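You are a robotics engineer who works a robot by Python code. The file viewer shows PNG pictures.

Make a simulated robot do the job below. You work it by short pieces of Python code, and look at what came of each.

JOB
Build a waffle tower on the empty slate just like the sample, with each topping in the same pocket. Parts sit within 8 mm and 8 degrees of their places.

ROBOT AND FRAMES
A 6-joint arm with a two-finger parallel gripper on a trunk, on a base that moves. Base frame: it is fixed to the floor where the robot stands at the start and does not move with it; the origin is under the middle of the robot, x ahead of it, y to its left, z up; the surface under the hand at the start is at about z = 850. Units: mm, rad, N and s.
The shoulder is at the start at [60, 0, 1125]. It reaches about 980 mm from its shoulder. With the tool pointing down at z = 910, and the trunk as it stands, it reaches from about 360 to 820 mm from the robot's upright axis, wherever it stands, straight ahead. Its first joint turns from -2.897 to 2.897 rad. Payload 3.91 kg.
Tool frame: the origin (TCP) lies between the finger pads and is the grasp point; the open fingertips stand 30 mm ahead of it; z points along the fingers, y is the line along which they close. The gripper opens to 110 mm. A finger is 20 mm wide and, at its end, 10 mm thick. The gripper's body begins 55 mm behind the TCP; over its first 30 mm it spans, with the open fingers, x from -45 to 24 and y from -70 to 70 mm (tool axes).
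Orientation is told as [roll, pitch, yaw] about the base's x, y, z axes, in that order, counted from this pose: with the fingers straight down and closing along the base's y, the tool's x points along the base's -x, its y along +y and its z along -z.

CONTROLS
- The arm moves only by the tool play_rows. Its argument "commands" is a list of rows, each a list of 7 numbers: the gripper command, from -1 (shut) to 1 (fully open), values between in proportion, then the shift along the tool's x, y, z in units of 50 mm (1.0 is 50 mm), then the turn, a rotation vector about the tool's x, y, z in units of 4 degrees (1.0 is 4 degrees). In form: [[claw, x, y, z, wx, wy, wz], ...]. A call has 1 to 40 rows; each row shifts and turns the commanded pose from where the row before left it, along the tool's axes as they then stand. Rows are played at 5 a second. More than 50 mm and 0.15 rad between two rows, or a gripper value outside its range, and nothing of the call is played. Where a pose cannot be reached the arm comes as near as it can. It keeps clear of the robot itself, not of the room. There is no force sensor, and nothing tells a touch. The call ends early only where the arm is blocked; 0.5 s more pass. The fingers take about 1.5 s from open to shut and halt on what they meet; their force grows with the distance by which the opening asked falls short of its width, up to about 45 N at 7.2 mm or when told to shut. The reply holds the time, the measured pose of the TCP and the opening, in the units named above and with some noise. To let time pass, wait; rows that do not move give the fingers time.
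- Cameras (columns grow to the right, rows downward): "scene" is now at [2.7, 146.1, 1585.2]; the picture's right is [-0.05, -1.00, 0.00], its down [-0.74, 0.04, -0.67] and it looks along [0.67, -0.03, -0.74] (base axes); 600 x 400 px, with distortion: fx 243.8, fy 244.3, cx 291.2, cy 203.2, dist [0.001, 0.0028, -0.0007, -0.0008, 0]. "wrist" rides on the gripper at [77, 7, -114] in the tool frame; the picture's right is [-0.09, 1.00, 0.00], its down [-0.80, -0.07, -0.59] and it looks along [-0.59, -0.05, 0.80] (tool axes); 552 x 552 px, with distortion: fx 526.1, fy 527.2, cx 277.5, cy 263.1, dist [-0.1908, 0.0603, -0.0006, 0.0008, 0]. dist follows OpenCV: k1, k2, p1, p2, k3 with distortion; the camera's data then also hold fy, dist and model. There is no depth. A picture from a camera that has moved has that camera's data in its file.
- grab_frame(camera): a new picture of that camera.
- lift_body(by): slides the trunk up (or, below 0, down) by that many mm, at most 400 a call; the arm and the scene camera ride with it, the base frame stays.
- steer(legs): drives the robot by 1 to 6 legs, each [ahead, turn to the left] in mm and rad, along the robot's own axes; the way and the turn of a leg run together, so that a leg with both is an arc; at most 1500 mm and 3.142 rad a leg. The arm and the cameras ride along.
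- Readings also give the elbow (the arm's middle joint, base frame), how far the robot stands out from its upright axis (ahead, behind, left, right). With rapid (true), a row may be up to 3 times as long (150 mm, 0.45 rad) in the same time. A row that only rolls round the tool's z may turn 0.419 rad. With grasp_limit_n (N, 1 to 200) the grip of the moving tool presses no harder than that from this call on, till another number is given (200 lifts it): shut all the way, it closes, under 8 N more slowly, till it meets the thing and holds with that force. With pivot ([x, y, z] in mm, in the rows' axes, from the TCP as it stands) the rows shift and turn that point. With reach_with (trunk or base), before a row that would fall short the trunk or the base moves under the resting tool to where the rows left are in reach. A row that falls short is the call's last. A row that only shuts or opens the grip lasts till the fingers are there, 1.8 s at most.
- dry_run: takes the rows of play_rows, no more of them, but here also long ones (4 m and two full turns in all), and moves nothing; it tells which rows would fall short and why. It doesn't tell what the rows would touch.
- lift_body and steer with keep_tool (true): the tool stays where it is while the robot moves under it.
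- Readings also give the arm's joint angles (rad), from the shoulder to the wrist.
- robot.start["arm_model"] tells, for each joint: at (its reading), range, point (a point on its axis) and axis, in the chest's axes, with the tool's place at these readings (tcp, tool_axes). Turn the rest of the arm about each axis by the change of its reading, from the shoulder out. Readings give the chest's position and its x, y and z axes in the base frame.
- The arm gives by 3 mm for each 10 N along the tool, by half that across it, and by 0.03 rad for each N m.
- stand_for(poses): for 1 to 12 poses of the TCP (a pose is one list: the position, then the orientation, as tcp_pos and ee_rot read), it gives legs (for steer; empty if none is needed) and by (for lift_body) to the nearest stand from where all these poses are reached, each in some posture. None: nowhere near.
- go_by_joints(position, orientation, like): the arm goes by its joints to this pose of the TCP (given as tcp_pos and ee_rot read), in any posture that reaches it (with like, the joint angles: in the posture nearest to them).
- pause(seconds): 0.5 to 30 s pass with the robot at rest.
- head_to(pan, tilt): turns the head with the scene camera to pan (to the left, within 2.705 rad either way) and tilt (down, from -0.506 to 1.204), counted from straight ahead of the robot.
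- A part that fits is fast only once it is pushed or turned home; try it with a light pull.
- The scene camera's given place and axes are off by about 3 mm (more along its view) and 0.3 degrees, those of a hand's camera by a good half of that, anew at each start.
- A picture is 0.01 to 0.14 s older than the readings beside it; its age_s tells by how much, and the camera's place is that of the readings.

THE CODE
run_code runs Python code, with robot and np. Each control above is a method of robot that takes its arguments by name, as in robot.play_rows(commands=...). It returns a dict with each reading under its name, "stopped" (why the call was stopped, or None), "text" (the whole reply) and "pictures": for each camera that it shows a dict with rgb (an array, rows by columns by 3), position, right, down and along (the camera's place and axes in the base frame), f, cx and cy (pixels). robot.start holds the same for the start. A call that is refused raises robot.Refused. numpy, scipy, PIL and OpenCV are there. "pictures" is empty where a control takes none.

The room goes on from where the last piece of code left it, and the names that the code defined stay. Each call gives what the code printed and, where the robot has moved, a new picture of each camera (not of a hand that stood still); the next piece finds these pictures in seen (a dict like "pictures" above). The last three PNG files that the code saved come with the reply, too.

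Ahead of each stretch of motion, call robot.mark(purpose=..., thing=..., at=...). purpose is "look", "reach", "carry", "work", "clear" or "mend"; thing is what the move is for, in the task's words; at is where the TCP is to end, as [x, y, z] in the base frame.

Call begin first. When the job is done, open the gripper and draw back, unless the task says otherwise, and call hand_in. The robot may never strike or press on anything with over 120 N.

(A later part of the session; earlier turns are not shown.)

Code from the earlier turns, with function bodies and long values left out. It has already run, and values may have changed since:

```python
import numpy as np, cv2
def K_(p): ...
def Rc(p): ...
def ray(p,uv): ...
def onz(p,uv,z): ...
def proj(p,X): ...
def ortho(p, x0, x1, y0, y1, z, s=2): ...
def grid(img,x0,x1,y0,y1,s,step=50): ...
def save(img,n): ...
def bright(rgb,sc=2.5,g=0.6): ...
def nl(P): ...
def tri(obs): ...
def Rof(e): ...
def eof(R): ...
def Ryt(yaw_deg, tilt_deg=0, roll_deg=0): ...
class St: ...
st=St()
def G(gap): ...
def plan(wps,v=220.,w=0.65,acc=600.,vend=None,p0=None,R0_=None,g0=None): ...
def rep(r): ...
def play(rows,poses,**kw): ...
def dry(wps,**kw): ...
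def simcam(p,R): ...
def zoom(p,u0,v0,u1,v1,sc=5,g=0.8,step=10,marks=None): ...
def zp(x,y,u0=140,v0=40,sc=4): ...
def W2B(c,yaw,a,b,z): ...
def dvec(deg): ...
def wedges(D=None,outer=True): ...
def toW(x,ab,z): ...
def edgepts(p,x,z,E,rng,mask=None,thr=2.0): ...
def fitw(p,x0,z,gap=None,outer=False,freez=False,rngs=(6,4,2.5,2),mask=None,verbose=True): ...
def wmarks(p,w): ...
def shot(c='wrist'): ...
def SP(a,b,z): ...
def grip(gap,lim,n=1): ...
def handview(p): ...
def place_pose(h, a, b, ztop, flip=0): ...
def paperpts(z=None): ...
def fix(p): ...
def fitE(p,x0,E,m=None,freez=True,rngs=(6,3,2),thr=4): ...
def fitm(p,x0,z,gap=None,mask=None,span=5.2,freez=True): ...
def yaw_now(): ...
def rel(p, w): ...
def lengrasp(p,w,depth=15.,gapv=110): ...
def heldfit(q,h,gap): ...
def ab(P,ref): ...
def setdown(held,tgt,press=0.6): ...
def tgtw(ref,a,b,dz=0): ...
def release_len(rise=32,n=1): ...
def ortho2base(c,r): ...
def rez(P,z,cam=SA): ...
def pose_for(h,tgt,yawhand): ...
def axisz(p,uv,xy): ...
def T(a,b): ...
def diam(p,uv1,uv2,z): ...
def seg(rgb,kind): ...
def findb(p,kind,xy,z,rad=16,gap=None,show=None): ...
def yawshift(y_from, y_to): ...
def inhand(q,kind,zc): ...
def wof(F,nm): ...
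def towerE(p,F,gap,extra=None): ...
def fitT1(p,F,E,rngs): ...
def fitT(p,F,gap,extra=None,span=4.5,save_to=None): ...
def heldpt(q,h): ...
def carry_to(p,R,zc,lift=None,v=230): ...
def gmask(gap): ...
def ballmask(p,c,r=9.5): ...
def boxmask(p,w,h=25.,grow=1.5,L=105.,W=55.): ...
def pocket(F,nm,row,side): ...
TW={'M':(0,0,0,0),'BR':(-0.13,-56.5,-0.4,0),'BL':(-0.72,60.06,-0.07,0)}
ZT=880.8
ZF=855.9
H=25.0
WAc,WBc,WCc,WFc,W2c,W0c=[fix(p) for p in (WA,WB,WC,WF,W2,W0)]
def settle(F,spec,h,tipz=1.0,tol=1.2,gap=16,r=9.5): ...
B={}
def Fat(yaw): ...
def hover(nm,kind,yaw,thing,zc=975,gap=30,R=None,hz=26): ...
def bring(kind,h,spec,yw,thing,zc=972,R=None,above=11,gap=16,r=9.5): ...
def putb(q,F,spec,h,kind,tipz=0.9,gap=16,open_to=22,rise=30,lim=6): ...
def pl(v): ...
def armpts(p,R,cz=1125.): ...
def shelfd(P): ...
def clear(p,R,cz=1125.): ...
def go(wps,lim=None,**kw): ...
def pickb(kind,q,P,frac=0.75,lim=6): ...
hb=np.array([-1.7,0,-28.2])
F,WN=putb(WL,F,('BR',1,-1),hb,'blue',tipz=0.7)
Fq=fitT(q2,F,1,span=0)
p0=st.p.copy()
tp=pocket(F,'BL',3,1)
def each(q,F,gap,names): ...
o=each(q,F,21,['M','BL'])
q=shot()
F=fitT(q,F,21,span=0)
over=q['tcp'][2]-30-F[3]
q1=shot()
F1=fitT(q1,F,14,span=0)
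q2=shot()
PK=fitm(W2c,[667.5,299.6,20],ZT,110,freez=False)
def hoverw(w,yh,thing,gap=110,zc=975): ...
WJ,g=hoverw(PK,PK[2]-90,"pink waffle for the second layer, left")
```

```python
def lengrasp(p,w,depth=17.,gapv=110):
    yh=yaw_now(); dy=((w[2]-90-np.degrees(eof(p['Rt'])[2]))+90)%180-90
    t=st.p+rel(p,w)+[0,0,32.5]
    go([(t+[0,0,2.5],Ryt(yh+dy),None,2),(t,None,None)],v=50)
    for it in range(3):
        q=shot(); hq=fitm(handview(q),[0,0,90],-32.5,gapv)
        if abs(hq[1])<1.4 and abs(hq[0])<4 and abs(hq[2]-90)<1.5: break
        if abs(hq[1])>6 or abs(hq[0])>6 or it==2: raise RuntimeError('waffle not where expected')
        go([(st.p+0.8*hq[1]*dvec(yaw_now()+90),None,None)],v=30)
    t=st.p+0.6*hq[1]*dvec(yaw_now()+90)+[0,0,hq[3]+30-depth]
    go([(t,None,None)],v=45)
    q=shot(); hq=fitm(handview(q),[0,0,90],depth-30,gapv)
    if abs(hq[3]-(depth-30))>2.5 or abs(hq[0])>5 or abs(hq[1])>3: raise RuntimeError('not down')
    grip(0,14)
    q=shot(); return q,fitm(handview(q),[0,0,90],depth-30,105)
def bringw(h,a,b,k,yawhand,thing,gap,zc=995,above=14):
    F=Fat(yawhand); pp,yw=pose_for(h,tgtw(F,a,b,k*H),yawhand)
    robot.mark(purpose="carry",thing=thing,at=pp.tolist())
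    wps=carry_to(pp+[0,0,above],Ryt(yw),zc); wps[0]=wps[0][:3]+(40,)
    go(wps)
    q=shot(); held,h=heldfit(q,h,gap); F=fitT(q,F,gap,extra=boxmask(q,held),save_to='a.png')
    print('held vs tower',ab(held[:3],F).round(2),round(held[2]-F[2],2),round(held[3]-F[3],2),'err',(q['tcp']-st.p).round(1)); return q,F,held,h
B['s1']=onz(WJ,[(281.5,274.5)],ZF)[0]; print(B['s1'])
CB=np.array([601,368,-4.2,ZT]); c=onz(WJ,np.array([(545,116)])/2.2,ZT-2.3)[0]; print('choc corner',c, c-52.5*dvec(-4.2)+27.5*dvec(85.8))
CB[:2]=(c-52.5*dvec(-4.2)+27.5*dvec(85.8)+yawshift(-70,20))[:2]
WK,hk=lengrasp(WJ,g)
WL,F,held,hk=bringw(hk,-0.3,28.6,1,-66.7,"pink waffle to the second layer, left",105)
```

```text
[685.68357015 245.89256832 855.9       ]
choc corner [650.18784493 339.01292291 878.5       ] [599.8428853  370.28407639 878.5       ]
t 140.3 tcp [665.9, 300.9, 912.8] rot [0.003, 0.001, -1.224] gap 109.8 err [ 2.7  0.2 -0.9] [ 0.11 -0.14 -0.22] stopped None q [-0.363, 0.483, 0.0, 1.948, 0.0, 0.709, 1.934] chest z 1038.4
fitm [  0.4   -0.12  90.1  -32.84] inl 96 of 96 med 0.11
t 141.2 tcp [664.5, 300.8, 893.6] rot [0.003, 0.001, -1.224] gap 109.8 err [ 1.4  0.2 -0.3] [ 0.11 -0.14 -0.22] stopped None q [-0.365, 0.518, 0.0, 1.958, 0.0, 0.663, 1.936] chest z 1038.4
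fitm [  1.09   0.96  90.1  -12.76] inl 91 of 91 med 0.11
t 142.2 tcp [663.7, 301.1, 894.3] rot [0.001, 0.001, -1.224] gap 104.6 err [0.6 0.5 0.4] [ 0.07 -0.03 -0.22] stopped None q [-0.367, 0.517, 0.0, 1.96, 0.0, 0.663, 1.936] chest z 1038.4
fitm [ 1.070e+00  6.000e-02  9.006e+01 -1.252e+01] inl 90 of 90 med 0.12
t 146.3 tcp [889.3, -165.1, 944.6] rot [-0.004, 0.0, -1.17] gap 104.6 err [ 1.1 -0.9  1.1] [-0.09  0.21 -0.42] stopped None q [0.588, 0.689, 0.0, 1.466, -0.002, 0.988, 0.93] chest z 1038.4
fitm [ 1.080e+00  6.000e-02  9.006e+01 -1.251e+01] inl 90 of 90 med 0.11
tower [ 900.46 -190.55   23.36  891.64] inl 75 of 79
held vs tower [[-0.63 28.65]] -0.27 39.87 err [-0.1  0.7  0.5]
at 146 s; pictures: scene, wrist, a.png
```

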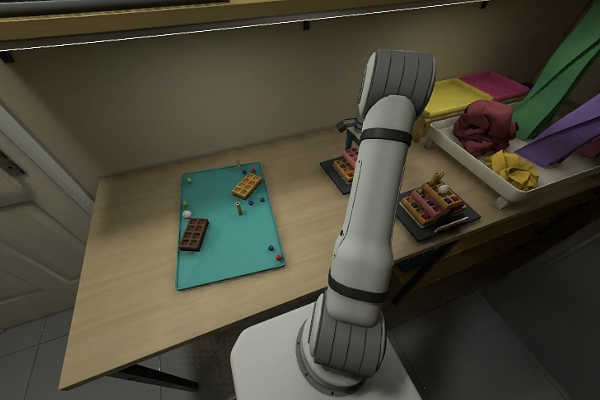

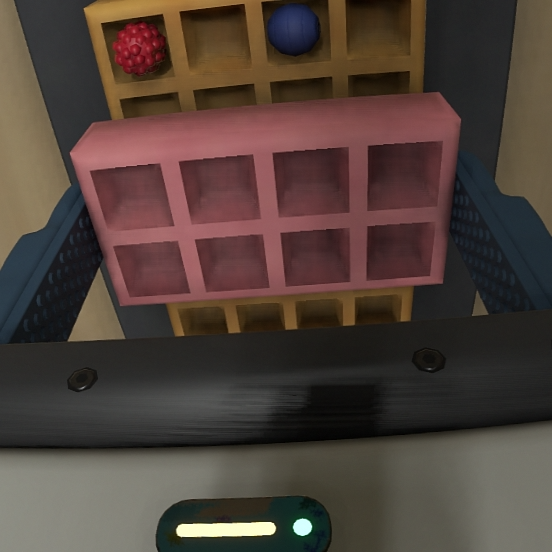

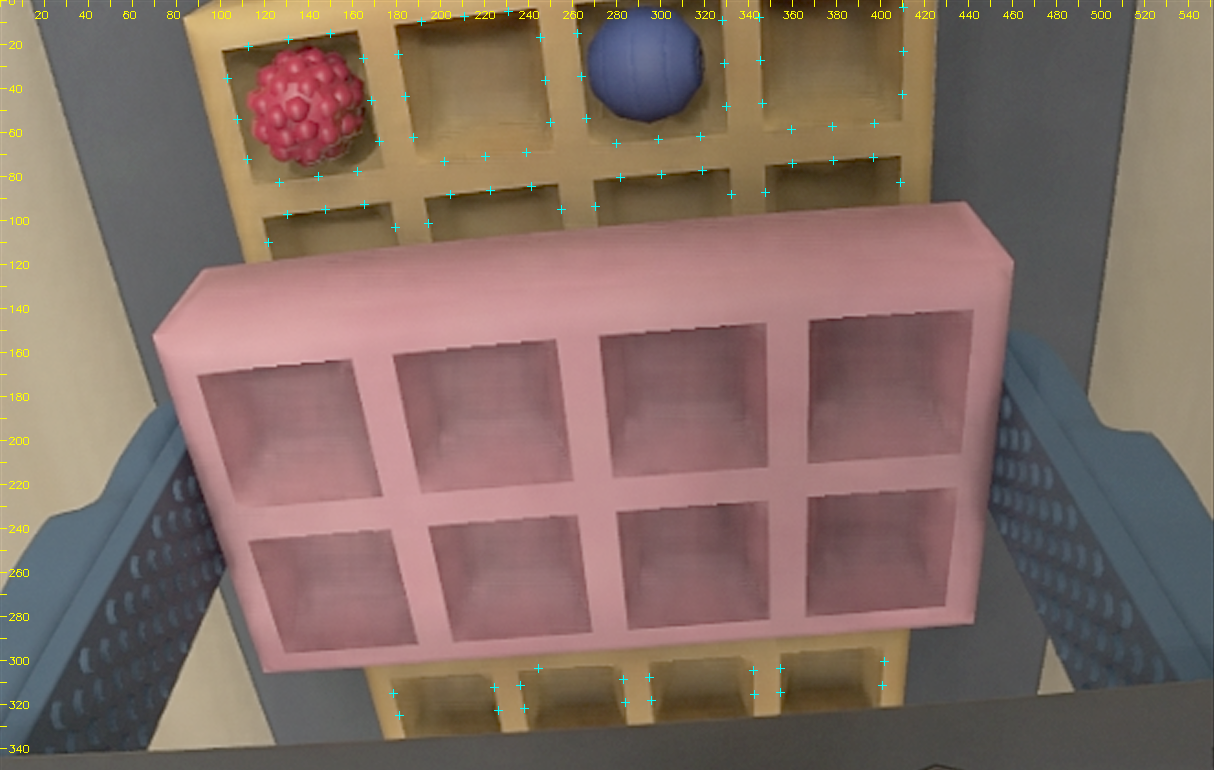

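```python
def putw(q,F,held,h,a,b,k,gap,thing,Hs=24.5,open_to=110,rise=40):
    t=tgtw(F,a,b,k*Hs); t[2]-=0.1
    setdown(held,t)
    q=shot(); held,h=heldfit(q,h,gap); F=fitT(q,F,gap,extra=boxmask(q,held),span=0); e=ab(held[:3],F)[0]; dz=held[3]-F[3]
    print('held vs tower',e.round(2),round(held[2]-F[2],2),round(dz,2),'err',(q['tcp']-st.p).round(1))
    if dz>k*Hs+1.3 or np.hypot(e[0]-a,e[1]-b)>2.5: raise RuntimeError('not seated')
    robot.mark(purpose="clear",thing=thing,at=(st.p+[0,0,rise]).tolist())
    grip(open_to,14); go([(st.p+[0,0,20],None,None,3),(st.p+[0,0,rise],None,None,0,110)],v=70)
    q=shot(); w=fitm(q,held[:3],held[3],open_to); F=fitT(q,F,open_to,extra=boxmask(q,w),span=0); e=ab(w[:3],F)[0]
    print('placed',e.round(2),round(w[2]-F[2],2),'dz',round(w[3]-F[3],2)); return q,F,(float(e[0]),float(e[1]),float(w[2]-F[2]),k),w[3]-F[3]
WO,F,e,dz=putw(WL,F,held,hk,-0.2,28.6,1,105,"pink waffle"); TW['PK']=e
```

```text
delta [  0.42   0.13 -15.97] 0.17
t 147.1 tcp [889.7, -164.3, 930.8] rot [-0.002, -0.001, -1.161] gap 104.6 err [ 1.1 -0.2  3.2] [-0.1   0.08 -0.08] stopped None q [0.588, 0.709, 0.0, 1.477, -0.002, 0.958, 0.922] chest z 1038.6
fitm [ 1.100e+00  2.000e-02  9.000e+01 -1.241e+01] inl 90 of 90 med 0.08
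tower [ 899.38 -190.21   23.43  891.6 ] inl 57 of 59
held vs tower [-0.32 28.46] 0.07 25.95 err [-1.3  0.9  2.4]
Traceback (most recent call last):
  File "code66", line 12, in <module>
    WO,F,e,dz=putw(WL,F,held,hk,-0.2,28.6,1,105,"pink waffle"); TW['PK']=e
              ~~~~^^^^^^^^^^^^^^^^^^^^^^^^^^^^^^^^^^^^^^^^^^^^
  File "code66", line 7, in putw
    if dz>k*Hs+1.3 or np.hypot(e[0]-a,e[1]-b)>2.5: raise RuntimeError('not seated')
                                                   ^^^^^^^^^^^^^^^^^^^^^^^^^^^^^^^^
RuntimeError: not seated
at 147 s; pictures: scene, wrist
```

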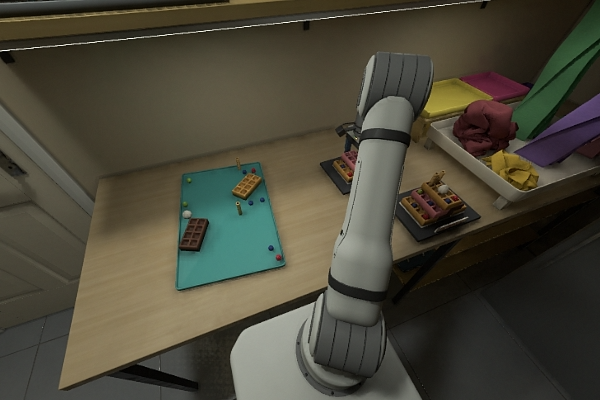

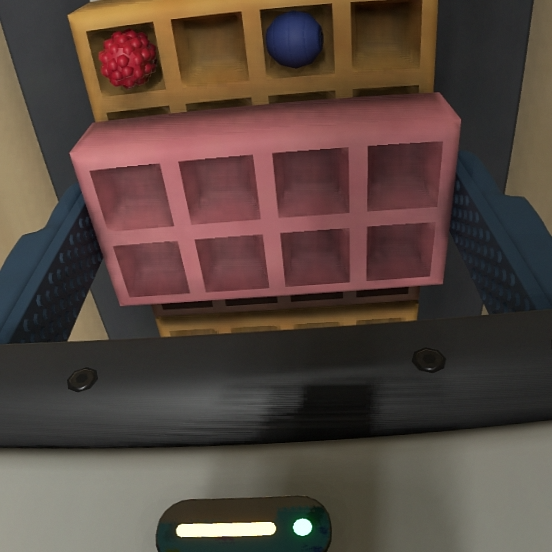

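```python
def releasew(held,F,k,thing,open_to=110,rise=40):
    robot.mark(purpose="clear",thing=thing,at=(st.p+[0,0,rise]).tolist())
    grip(open_to,14); go([(st.p+[0,0,20],None,None,3),(st.p+[0,0,rise],None,None,0,110)],v=70)
    q=shot(); w=fitm(q,held[:3],held[3],open_to); F=fitT(q,F,open_to,extra=boxmask(q,w),span=0); e=ab(w[:3],F)[0]
    print('placed',e.round(2),round(w[2]-F[2],2),'dz',round(w[3]-F[3],2)); return q,F,(float(e[0]),float(e[1]),float(w[2]-F[2]),k),w[3]-F[3]
WO,F,e,dz=releasew(tgtw(F,-0.3,28.5,25.9),F,1,"pink waffle"); TW['PK']=e
```

```text
t 147.8 tcp [888.4, -165.0, 927.0] rot [-0.002, -0.001, -1.161] gap 109.8 err [-0.2 -0.9 -0.6] [-0.1   0.08 -0.08] stopped None q [0.588, 0.712, 0.0, 1.478, -0.002, 0.953, 0.922] chest z 1038.4
t 149.0 tcp [889.5, -163.4, 967.8] rot [-0.002, -0.001, -1.161] gap 109.8 err [0.9 0.7 0.2] [-0.1   0.08 -0.08] stopped None q [0.586, 0.661, 0.0, 1.447, -0.002, 1.033, 0.922] chest z 1038.4
fitm [ 888.3  -164.37   23.61  917.12] inl 96 of 96 med 0.09
tower [ 899.85 -190.37   23.41  891.4 ] inl 134 of 135
placed [-0.27 28.44] 0.2 dz 25.72
at 149 s; pictures: scene, wrist
```

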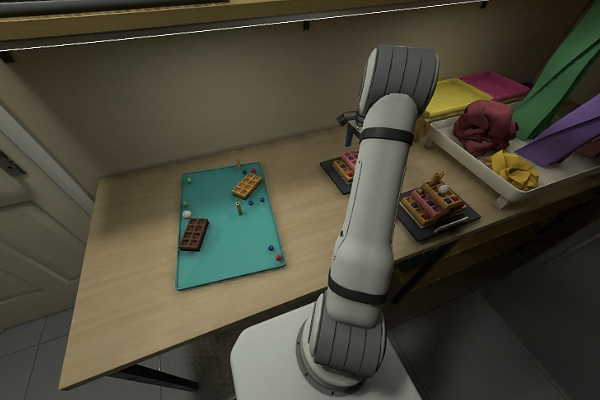

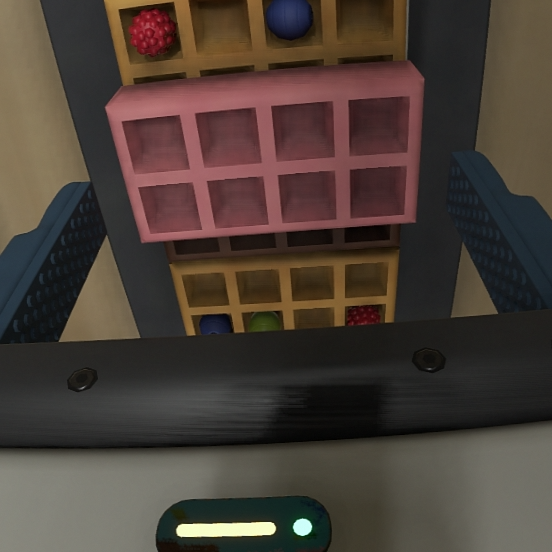

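```python
H=25.8
WJ,g=hoverw(CB,CB[2]-90,"chocolate waffle for the second layer, right",zc=985)
```

```text
20 every row is in reach
t 153.1 tcp [602.2, 371.0, 919.3] rot [0.002, -0.002, -1.65] gap 109.8 err [ 2.2  0.2 -1.5] [-0.12 -0.11 -0.34] stopped None q [-0.559, 0.483, 0.0, 1.92, -0.005, 0.737, 2.559] chest z 1038.4
fitm [600.62 368.53  -3.69 881.12] inl 96 of 96 med 0.12
rel [  0.1  -3.7 -39.6]
at 153 s; pictures: scene, wrist, a.png
```

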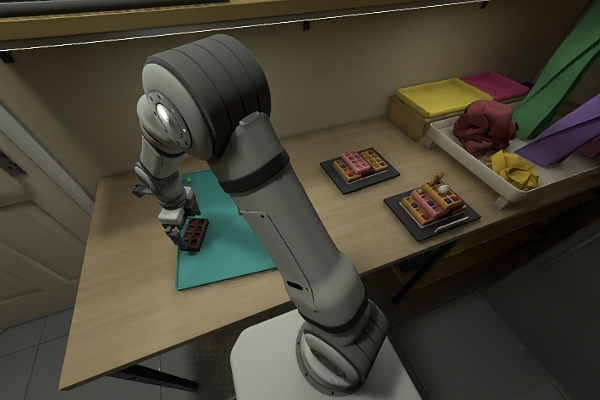

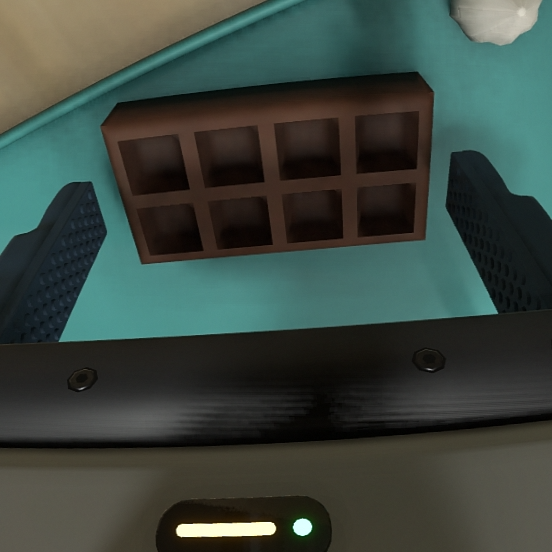

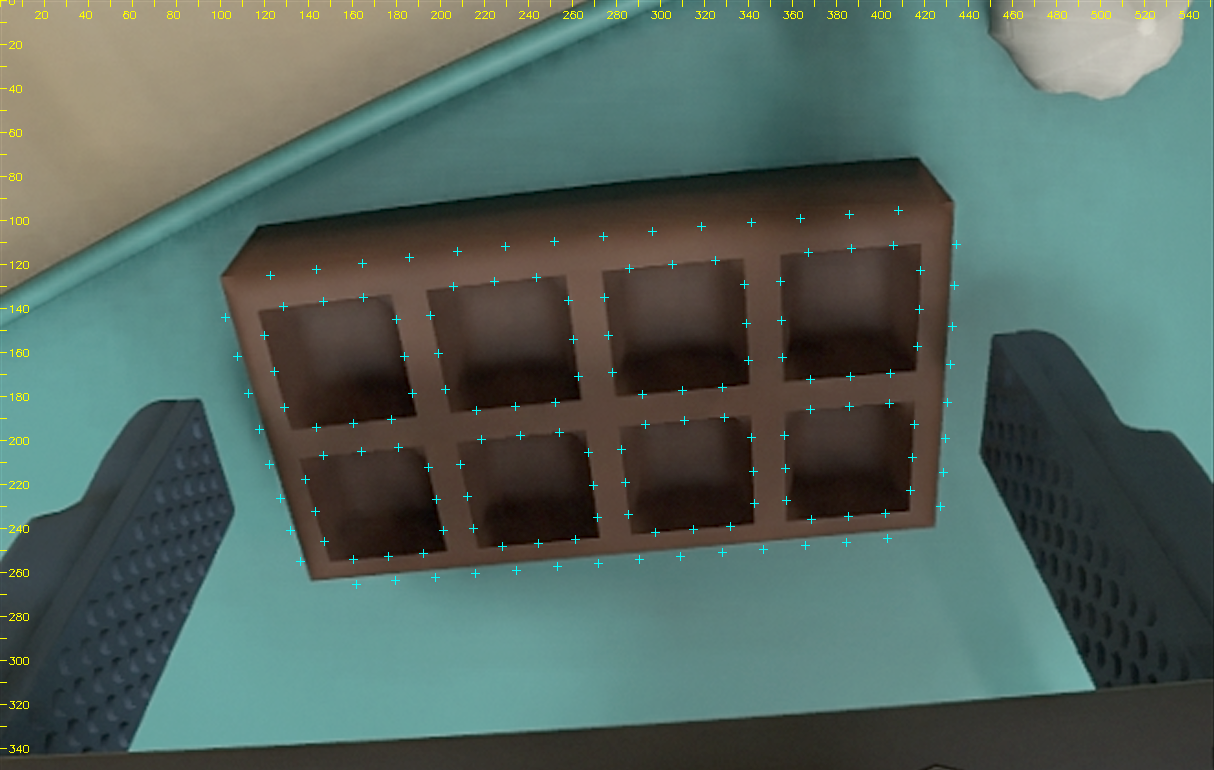

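```python
print('cream tip',onz(WJ,[(521,12)],ZF+27)); B['cream']=onz(WJ,[(521,12)],ZF+27)[0]+yawshift(-94,20)
WK,hk=lengrasp(WJ,g)
WL,F,held,hk=bringw(hk,-0.2,-28.4,1,-66.7,"chocolate waffle to the second layer, right",105,zc=1000,above=30)
```

```text
cream tip [[679.83662008 414.54205952 882.9       ]]
t 154.0 tcp [602.1, 367.8, 913.9] rot [0.001, -0.001, -1.631] gap 109.8 err [2.  0.8 0.2] [-0.06 -0.05 -0.15] stopped None q [-0.552, 0.492, 0.0, 1.934, -0.005, 0.717, 2.534] chest z 1038.4
fitm [-4.000e-02 -3.600e-01  8.990e+01 -3.317e+01] inl 96 of 96 med 0.12
t 154.9 tcp [602.5, 367.2, 892.6] rot [0.001, -0.003, -1.631] gap 109.8 err [ 2.6  0.1 -0.9] [-0.17 -0.05 -0.15] stopped None q [-0.552, 0.531, 0.0, 1.941, -0.005, 0.67, 2.534] chest z 1038.4
fitm [  0.18  -0.88  89.92 -11.29] inl 90 of 93 med 0.17
t 155.9 tcp [601.6, 367.8, 892.7] rot [0.001, -0.001, -1.631] gap 104.5 err [ 1.7  0.7 -0.8] [-0.06 -0.05 -0.15] stopped None q [-0.552, 0.529, 0.0, 1.941, -0.005, 0.672, 2.534] chest z 1038.4
fitm [ 1.200e-01  4.000e-02  8.999e+01 -1.222e+01] inl 90 of 90 med 0.12
t 160.5 tcp [913.1, -217.2, 959.3] rot [0.001, 0.0, -1.161] gap 104.5 err [ 1.8  0.1 -0.7] [ 0.02 -0.05  0.01] stopped None q [0.66, 0.763, 0.0, 1.285, 0.0, 1.094, 0.85] chest z 1038.4
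fitm [ 9.000e-02  7.000e-02  8.999e+01 -1.219e+01] inl 90 of 90 med 0.12
tower [ 900.4  -190.91   23.37  892.86] inl 41 of 43
held vs tower [[  0.17 -29.01]] 0.12 55.52 err [ 0.6 -0.1  0.6]
at 161 s; pictures: scene, wrist, a.png
```

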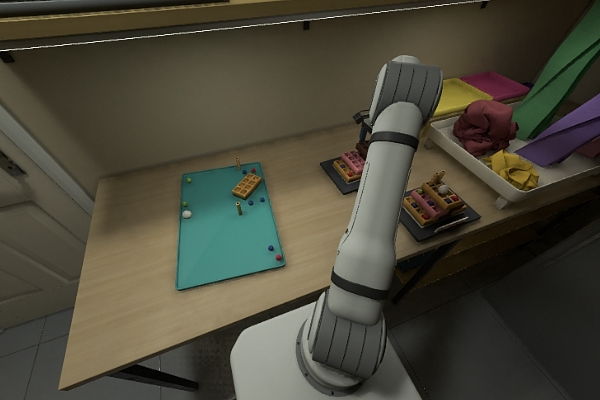

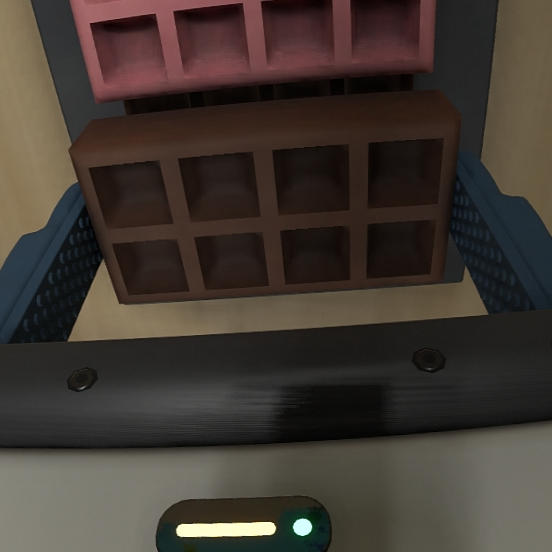

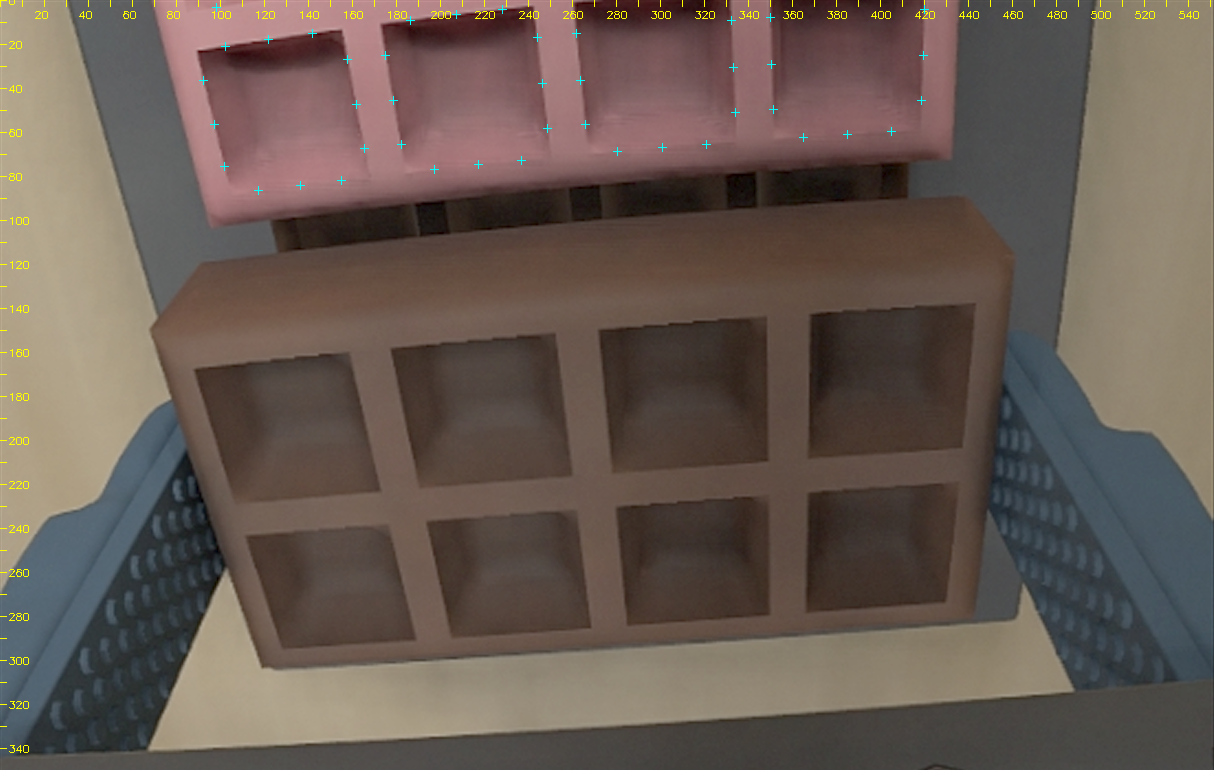

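```python
WO,F,e,dz=putw(WL,F,held,hk,-0.1,-28.6,1,105,"chocolate waffle",Hs=25.8); TW['CH']=e
```

```text
delta [ -0.41   0.27 -30.32] -0.22
t 161.7 tcp [911.8, -216.1, 929.6] rot [0.002, -0.002, -1.161] gap 104.5 err [ 0.9  1.  -0.1] [-0.06 -0.15  0.24] stopped None q [0.658, 0.791, 0.0, 1.319, 0.0, 1.03, 0.852] chest z 1038.5
fitm [ 7.000e-02  7.000e-02  8.999e+01 -1.216e+01] inl 90 of 90 med 0.12
tower [ 900.36 -191.08   23.32  892.44] inl 56 of 58
held vs tower [ -0.53 -26.84] 0.06 25.76 err [-0.5  1.2  0.7]
t 162.3 tcp [912.2, -216.6, 928.8] rot [0.001, -0.001, -1.171] gap 109.7 err [ 1.3  0.5 -0.9] [-0.03 -0.08 -0.34] stopped None q [0.658, 0.792, 0.0, 1.319, 0.0, 1.028, 0.86] chest z 1038.4
t 163.5 tcp [911.8, -217.6, 970.2] rot [0.001, -0.001, -1.171] gap 109.7 err [ 0.9 -0.5  0.5] [-0.03 -0.08 -0.34] stopped None q [0.66, 0.749, 0.0, 1.283, 0.0, 1.108, 0.86] chest z 1038.4
fitm [ 910.81 -215.74   22.91  917.68] inl 96 of 96 med 0.08
tower [ 900.75 -190.6    23.31  892.05] inl 46 of 48
placed [ -0.71 -27.07] -0.4 dz 25.63
at 164 s; pictures: scene, wrist
```

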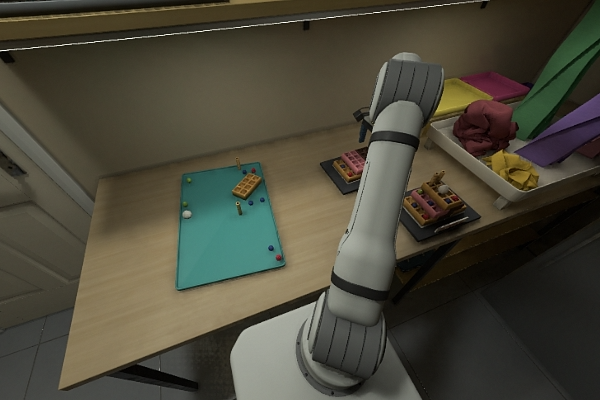

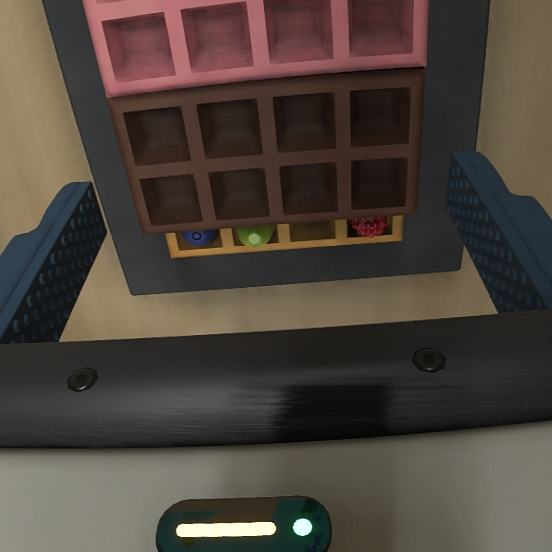

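```python
def topping(nm,kind,yawp,spec,yaws,what,where,zc=985,zc0=985):
    global WJ,WK,WL,WN,F,hb
    WJ,P=hover(nm,kind,yawp,f"{what} for the {where}",zc=zc0)
    if P is None or np.linalg.norm((P-WJ['tcp'])[:2])>8: raise RuntimeError('not where expected')
    WK,hb=pickb(kind,WJ,P)
    WL,F=bring(kind,hb,spec,yaws,f"{what} to the {where}, pocket {spec[1]}",zc=zc)
    save(np.hstack([zoom(WK,190,110,350,270,4,0.6),zoom(WL,190,110,350,270,4,0.6)]),'b.png')
    h2=findb(handview(WL),kind,(0,0),hb[2],rad=12,gap=16.5)
    if h2 is None or abs(h2[0]-hb[0])>1.3: print('check the hold'); return
    F,WN=putb(WL,F,spec,hb,kind,tipz=0.8)
topping('b4','blue',-72,('PK',2,1),-66.7,'blueberry','pink waffle')
```

```text
16 every row is in reach
t 166.9 tcp [746.7, 175.0, 909.9] rot [-0.001, -0.001, -1.258] gap 29.7 err [ 3.3  2.2 -2. ] [-0.07  0.04 -0.08] stopped None q [-0.058, 0.49, 0.0, 1.944, -0.002, 0.707, 1.663] chest z 1038.5
blue [743.  174.1 863.7] dia 15.6 uv [264.6 169. ]
t 167.7 tcp [745.1, 173.5, 890.5] rot [-0.001, -0.001, -1.258] gap 29.7 err [ 3.3  1.  -2. ] [-0.07  0.04 -0.08] stopped None q [-0.054, 0.522, 0.0, 1.962, -0.002, 0.658, 1.662] chest z 1038.4
tips over floor 5.5
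blue [ -0.9   0.1 -27.7] dia 15.6 uv [270.2 193.4]
t 169.5 tcp [743.4, 173.9, 890.4] rot [-0.001, -0.001, -1.258] gap 15.2 err [ 1.6  1.4 -2.1] [-0.07  0.04 -0.08] stopped None q [-0.056, 0.524, 0.0, 1.96, -0.002, 0.658, 1.663] chest z 1038.5
t 172.7 tcp [873.4, -158.9, 957.3] rot [0.0, 0.002, -1.168] gap 15.2 err [ 0.8  0.8 -1.5] [ 0.11  0.05 -0.22] stopped None q [0.586, 0.635, 0.0, 1.527, 0.0, 0.979, 0.929] chest z 1038.5
tower [ 899.8  -191.13   23.25  892.12] inl 121 of 124
pocket - held [ -0.02  -0.27 -12.07] err [-0.4  0.6 -1.1]
blue [ -0.1  -0.1 -27.7] dia 15.5 uv [269.9 195.8]
d [-0.02 -0.27 -8.95]
t 173.6 tcp [874.2, -159.0, 948.9] rot [0.002, 0.0, -1.168] gap 15.2 err [ 1.6  1.  -1. ] [ 0.05 -0.11 -0.22] stopped None q [0.586, 0.646, 0.0, 1.532, 0.0, 0.963, 0.929] chest z 1038.4
tower [ 899.6  -191.77   23.39  892.52] inl 119 of 121
left [-0.51 -0.46 -1.08]
t 174.1 tcp [874.4, -158.9, 948.5] rot [0.002, 0.0, -1.168] gap 22.1 err [ 1.8  1.1 -1.4] [ 0.05 -0.11 -0.22] stopped None q [0.586, 0.646, 0.0, 1.532, 0.0, 0.962, 0.929] chest z 1038.4
t 175.1 tcp [874.6, -158.6, 978.5] rot [0.002, 0.0, -1.168] gap 22.1 err [ 2.   1.4 -1.4] [ 0.05 -0.11 -0.22] stopped None q [0.586, 0.609, 0.0, 1.508, 0.0, 1.023, 0.929] chest z 1038.4
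tower [ 900.37 -191.87   23.36  892.48] inl 162 of 168
blue [ 873.3 -159.8  916.3] dia 15.6 uv [272.2 148.1]
in pocket [ 0.9 -0.4 -2. ]
at 175 s; pictures: scene, wrist, a.png, b.png, c.png
```

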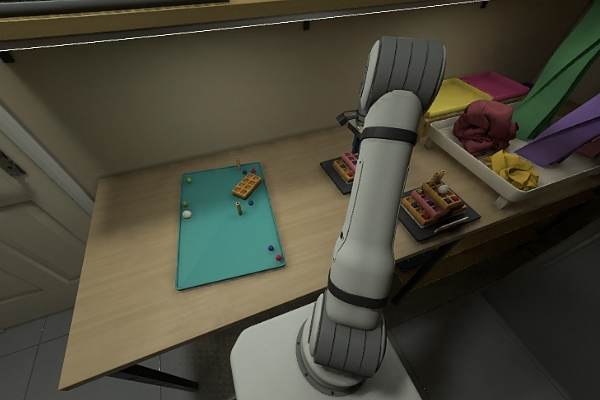

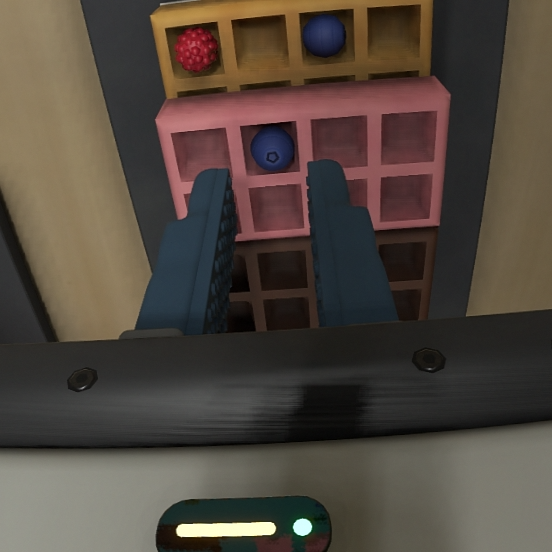

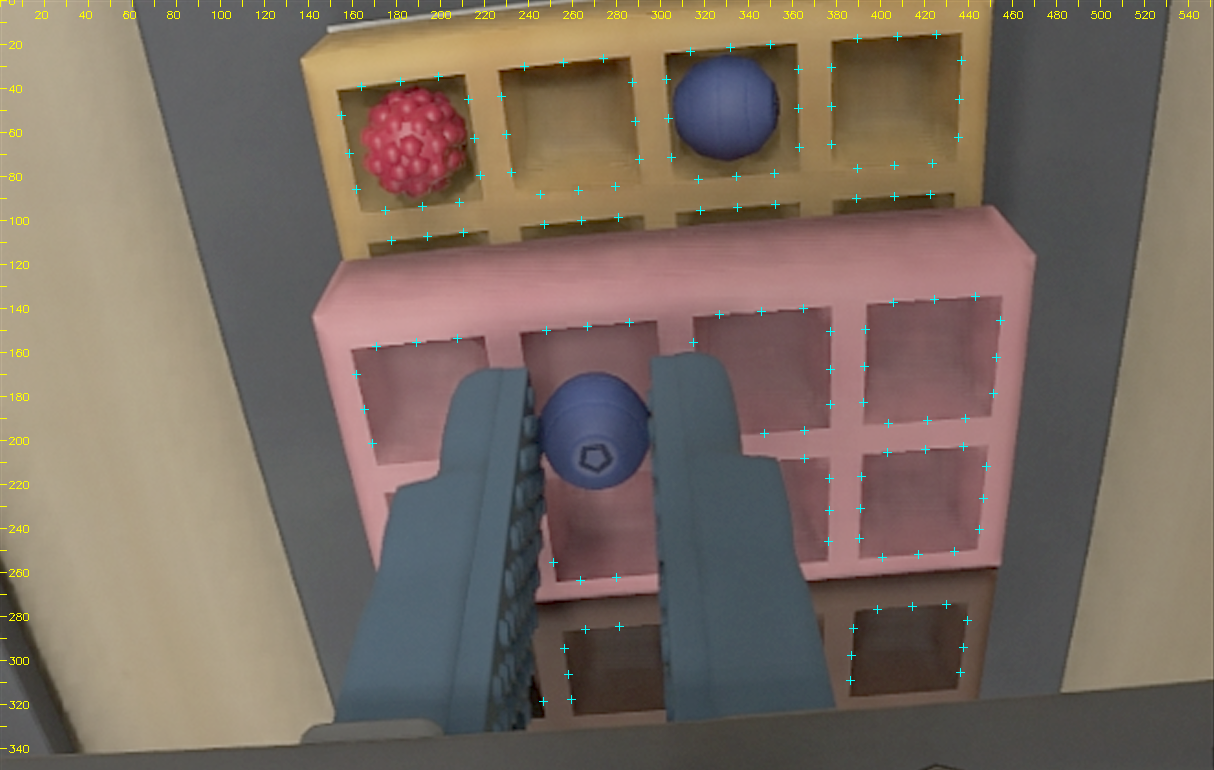

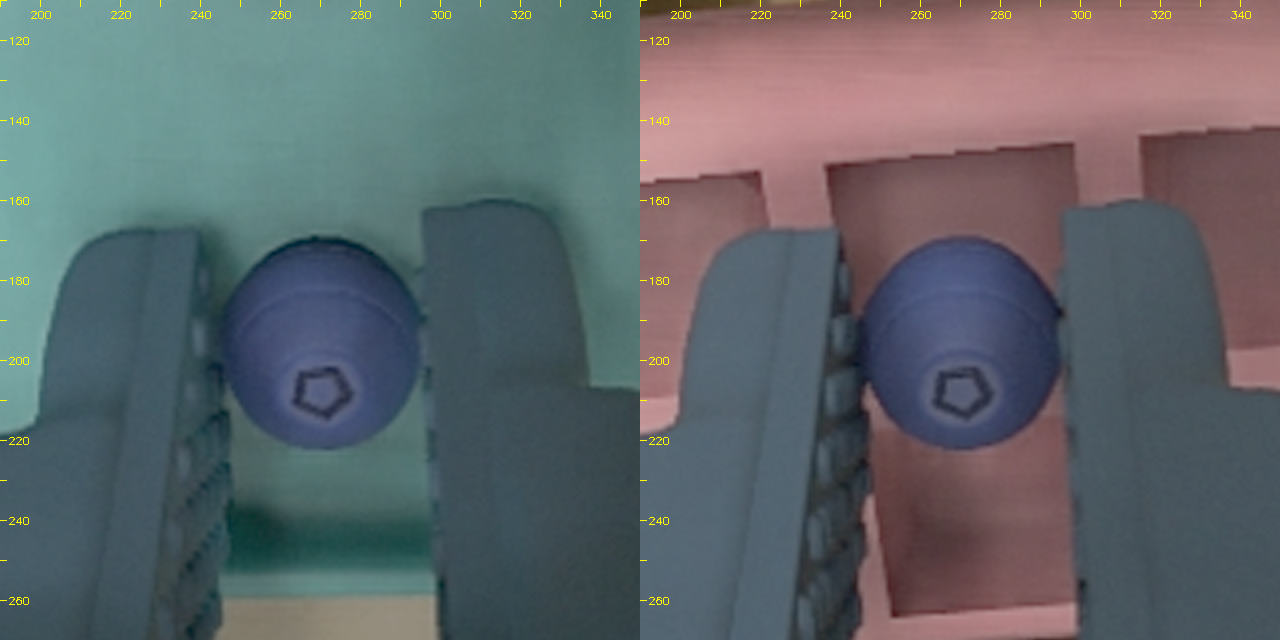

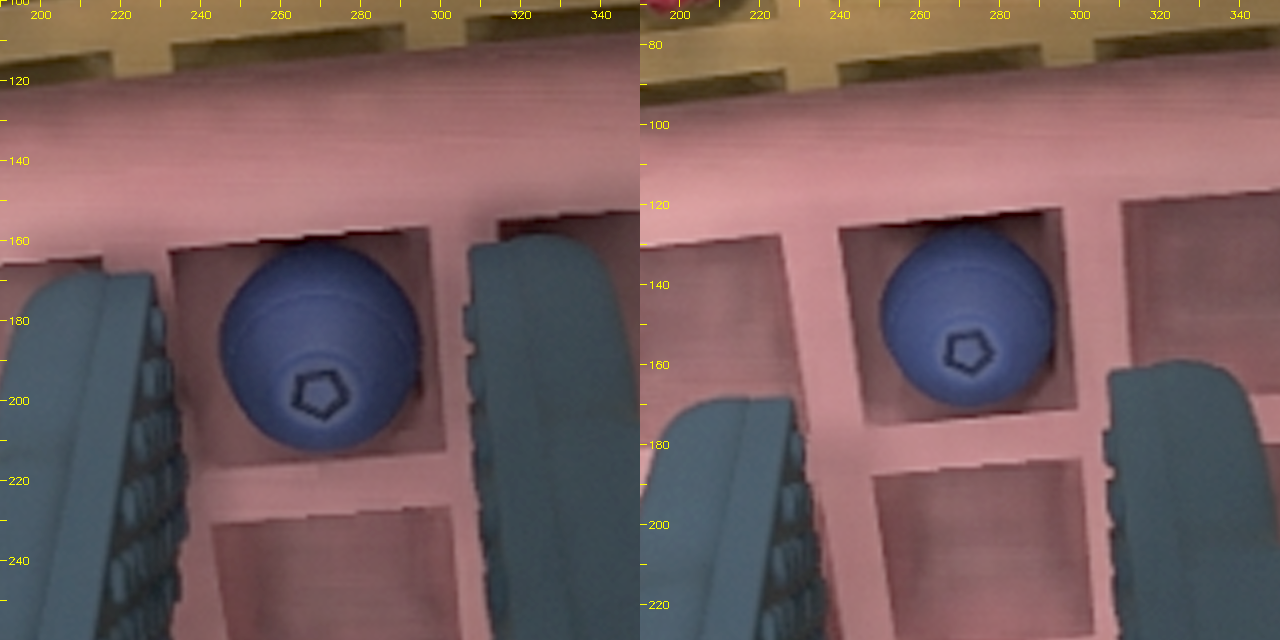

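```python
def topping(nm,kind,yawp,spec,yaws,what,where,zc=985,zc0=985,gap=28):
    global WJ,WK,WL,WN,F,hb
    WJ,P=hover(nm,kind,yawp,f"{what} for the {where}",zc=zc0,gap=gap)
    if P is None or np.linalg.norm((P-WJ['tcp'])[:2])>8: raise RuntimeError('not where expected')
    WK,hb=pickb(kind,WJ,P)
    WL,F=bring(kind,hb,spec,yaws,f"{what} to the {where}, pocket {spec[1]}",zc=zc)
    save(np.hstack([zoom(WK,190,110,350,270,4,0.6),zoom(WL,190,110,350,270,4,0.6)]),'b.png')
    h2=findb(handview(WL),kind,(0,0),hb[2],rad=12,gap=16.5)
    if h2 is None or abs(h2[0]-hb[0])>1.3: print('check the hold'); return
    hb[0]=(hb[0]+h2[0])/2
    F,WN=putb(WL,F,spec,hb,kind,tipz=0.7)
topping('g2','grape',-75,('PK',4,1),-66.7,'grape','pink waffle',gap=27)
```

```text
20 every row is in reach
t 179.3 tcp [724.3, 433.1, 909.9] rot [0.002, -0.001, -1.306] gap 27.4 err [ 2.5  0.9 -2. ] [-0.03 -0.13  0.17] stopped None q [-0.463, 0.756, 0.0, 1.443, -0.002, 0.942, 2.119] chest z 1038.4
grape [721.  431.  864.9] dia 16.0 uv [263.7 172.6]
t 180.2 tcp [722.5, 430.7, 893.0] rot [0.002, -0.001, -1.306] gap 27.4 err [ 2.4  0.4 -0.3] [-0.03 -0.13  0.17] stopped None q [-0.463, 0.773, 0.0, 1.464, -0.002, 0.902, 2.119] chest z 1038.4
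tips over floor 7.1
grape [ -0.2   0.4 -28.1] dia 16.2 uv [271.5 194.7]
t 181.6 tcp [722.8, 431.1, 892.9] rot [0.0, -0.001, -1.306] gap 15.4 err [ 2.7  0.8 -0.4] [-0.06 -0.01  0.17] stopped None q [-0.463, 0.775, 0.0, 1.461, -0.002, 0.906, 2.119] chest z 1038.4
t 186.1 tcp [918.7, -138.4, 957.5] rot [-0.003, -0.002, -1.168] gap 15.4 err [ 0.6  0.6 -1.3] [-0.17  0.11 -0.22] stopped None q [0.536, 0.733, 0.0, 1.347, -0.002, 1.065, 0.979] chest z 1038.4
tower [ 899.21 -190.85   23.35  892.48] inl 132 of 136
pocket - held [ -0.71  -0.04 -11.92] err [-0.2  0.5 -0.5]
grape [  0.5  -0.1 -28.1] dia 15.6 uv [270.1 196.8]
d [-0.85  0.29 -9.36]
t 186.8 tcp [919.0, -138.1, 949.9] rot [-0.004, 0.0, -1.167] gap 15.4 err [1.7 0.6 0.5] [-0.09  0.21 -0.16] stopped None q [0.536, 0.74, 0.0, 1.36, -0.002, 1.045, 0.979] chest z 1038.4
tower [ 900.06 -190.74   23.44  891.8 ] inl 126 of 130
left [ 0.61 -0.36 -0.55]
t 187.4 tcp [919.1, -138.4, 947.4] rot [-0.004, 0.0, -1.167] gap 22.7 err [ 1.8  0.3 -2. ] [-0.09  0.21 -0.16] stopped None q [0.536, 0.74, 0.0, 1.358, -0.002, 1.045, 0.979] chest z 1038.4
t 188.4 tcp [918.9, -135.9, 978.9] rot [-0.004, 0.0, -1.167] gap 22.7 err [ 1.6  2.8 -0.5] [-0.09  0.21 -0.16] stopped None q [0.534, 0.705, 0.0, 1.333, -0.002, 1.105, 0.981] chest z 1038.4
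tower [ 901.24 -190.94   23.29  891.96] inl 168 of 171
grape [ 919.1 -139.2  915.8] dia 15.6 uv [272.3 155.4]
in pocket [-0.  -0.7 -2. ]
at 188 s; pictures: scene, wrist, a.png, b.png, c.png
```

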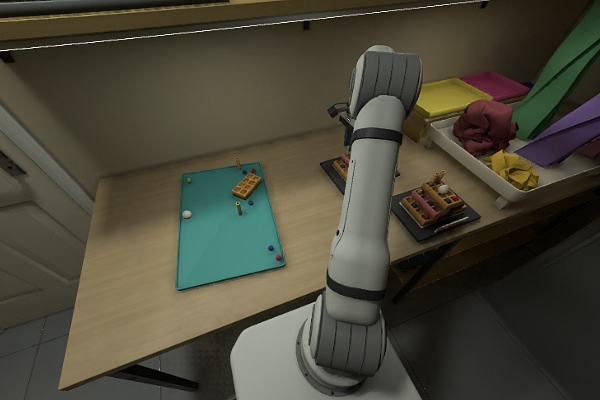

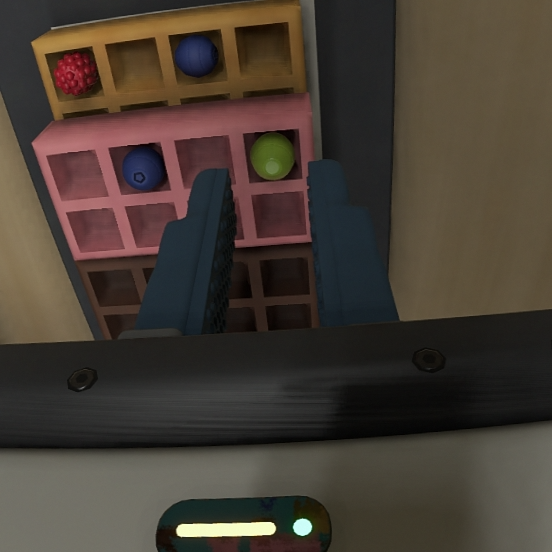

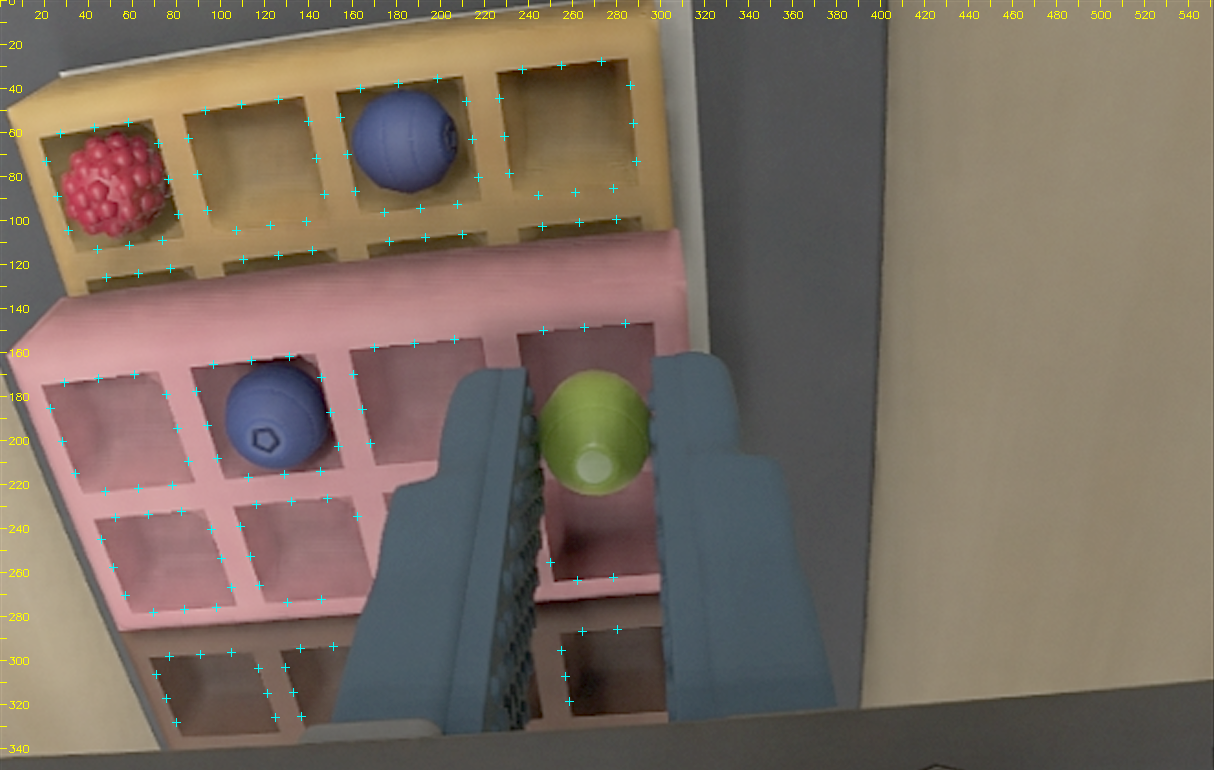

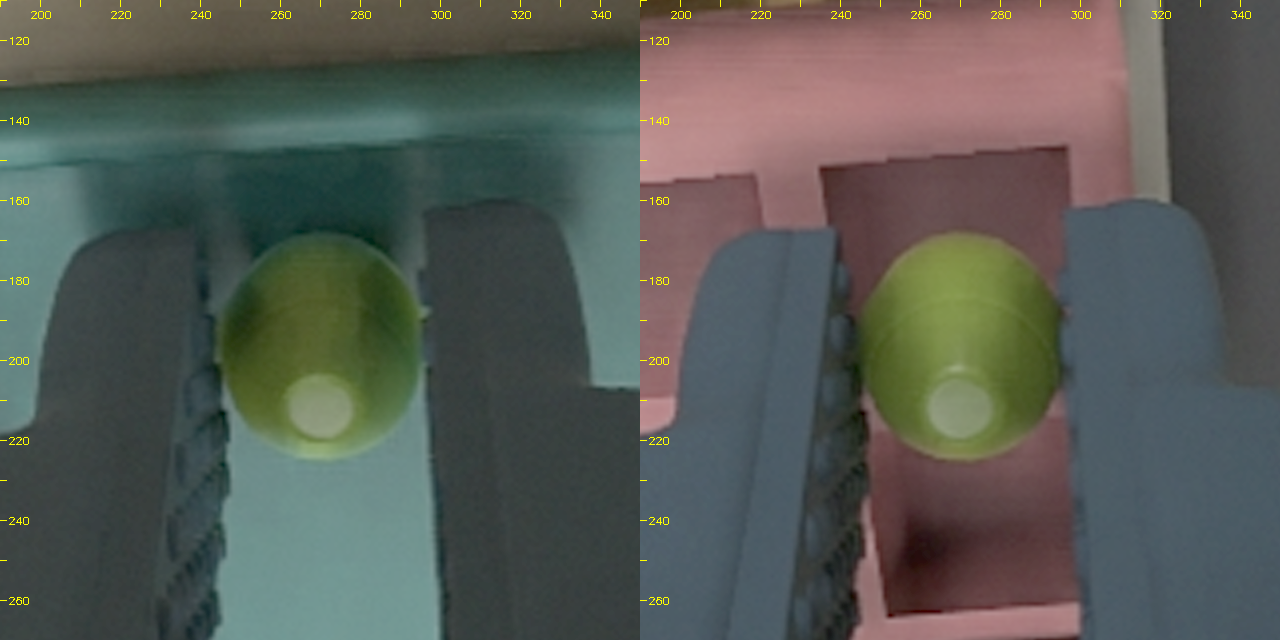

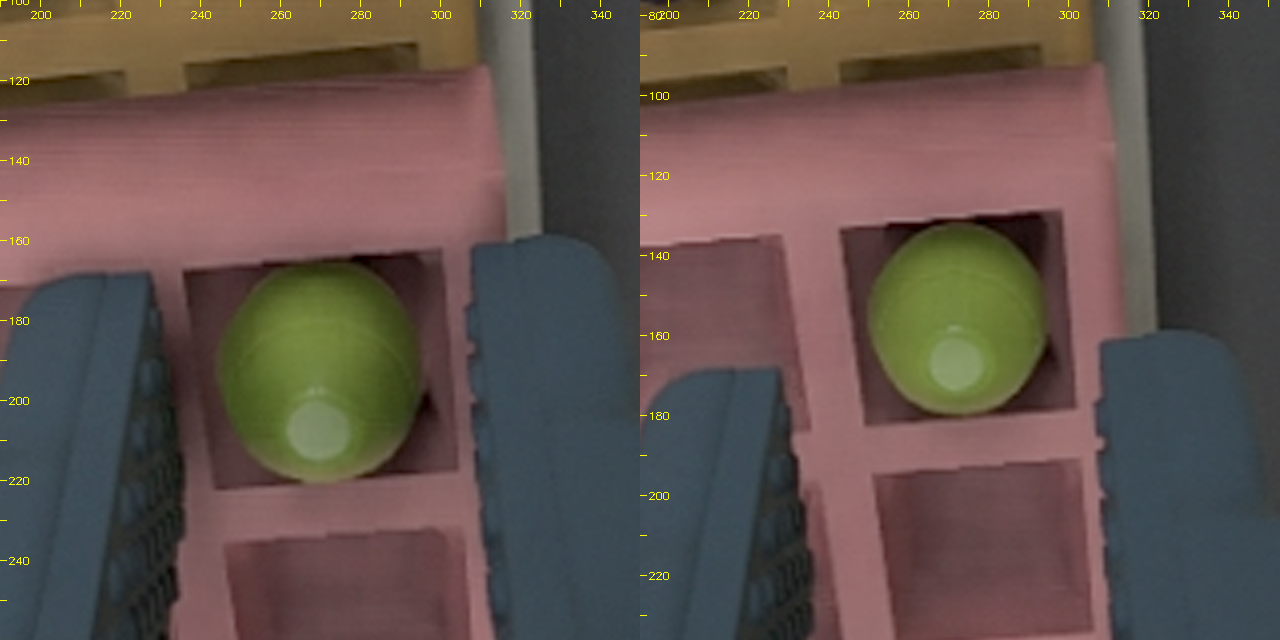

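```python
topping('b5','blue',15,('CH',3,-1),23.4,'blueberry','upper chocolate waffle',gap=27)
WB5=WJ
```

```text
20 every row is in reach
t 192.5 tcp [732.3, 209.6, 910.4] rot [0.0, 0.004, 0.261] gap 26.6 err [ 1.9  0.6 -1.5] [-0.06  0.22 -0.05] stopped None q [-0.133, 0.497, 0.0, 1.93, 0.0, 0.717, 0.22] chest z 1038.4
blue [729.9 210.4 863.7] dia 15.6 uv [273.3 157.8]
t 193.5 tcp [730.5, 210.1, 890.3] rot [0.0, 0.004, 0.261] gap 26.6 err [ 2.6  0.6 -1.6] [-0.06  0.22 -0.05] stopped None q [-0.136, 0.529, 0.0, 1.946, 0.0, 0.67, 0.222] chest z 1038.4
tips over floor 5.1
blue [ -1.4   0.7 -27.3] dia 15.6 uv [272.1 192.5]
t 195.5 tcp [730.0, 209.9, 891.4] rot [0.0, 0.004, 0.261] gap 15.5 err [ 2.1  0.4 -0.5] [-0.06  0.22 -0.05] stopped None q [-0.134, 0.527, 0.0, 1.948, 0.0, 0.67, 0.222] chest z 1038.4
t 199.4 tcp [928.7, -223.7, 960.1] rot [-0.002, 0.001, 0.405] gap 15.5 err [-0.5  0.1  1.3] [-0.13  0.01 -0.2 ] stopped None q [0.66, 0.81, 0.0, 1.192, -0.003, 1.138, -0.716] chest z 1038.4
tower [ 901.26 -191.48   23.34  891.8 ] inl 150 of 163
pocket - held [ -0.35   1.56 -15.19] err [ 0.1 -0.3  1.3]
blue [ -1.    0.  -27.3] dia 14.5 uv [269.9 193.9]
d [ -0.53   1.48 -11.81]
t 200.4 tcp [931.0, -221.2, 948.8] rot [-0.002, 0.001, 0.405] gap 15.5 err [2.3 1.2 1.8] [-0.13  0.01 -0.2 ] stopped None q [0.656, 0.824, 0.0, 1.204, -0.003, 1.114, -0.712] chest z 1038.5
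tower [ 901.98 -190.79   23.43  891.84] inl 116 of 157
left [-1.33 -0.7   0.23]
t 200.8 tcp [930.9, -221.3, 948.8] rot [-0.002, 0.0, 0.405] gap 15.5 err [3.3 1.6 1.6] [-0.11 -0.05 -0.2 ] stopped None q [0.656, 0.822, 0.0, 1.204, -0.002, 1.114, -0.714] chest z 1038.5
tower [ 900.49 -191.19   23.32  891.5 ] inl 114 of 157
left [-0.95 -0.53  0.29]
t 201.7 tcp [928.6, -222.0, 948.8] rot [-0.002, 0.0, 0.405] gap 22.4 err [1.  0.9 1.6] [-0.11 -0.05 -0.2 ] stopped None q [0.658, 0.819, 0.0, 1.211, 0.0, 1.11, -0.716] chest z 1038.5
t 202.7 tcp [928.7, -222.6, 978.0] rot [0.0, 0.0, 0.405] gap 22.4 err [1.1 0.3 0.8] [ 0.   0.  -0.2] stopped None q [0.66, 0.791, 0.0, 1.18, 0.0, 1.169, -0.716] chest z 1038.4
tower [ 901.39 -190.43   23.36  890.7 ] inl 143 of 181
blue [ 928.8 -221.7  914.5] dia 17.5 uv [273.1 150.3]
in pocket [ 0.9  0.5 -2. ]
at 203 s; pictures: scene, wrist, a.png, b.png, c.png
```

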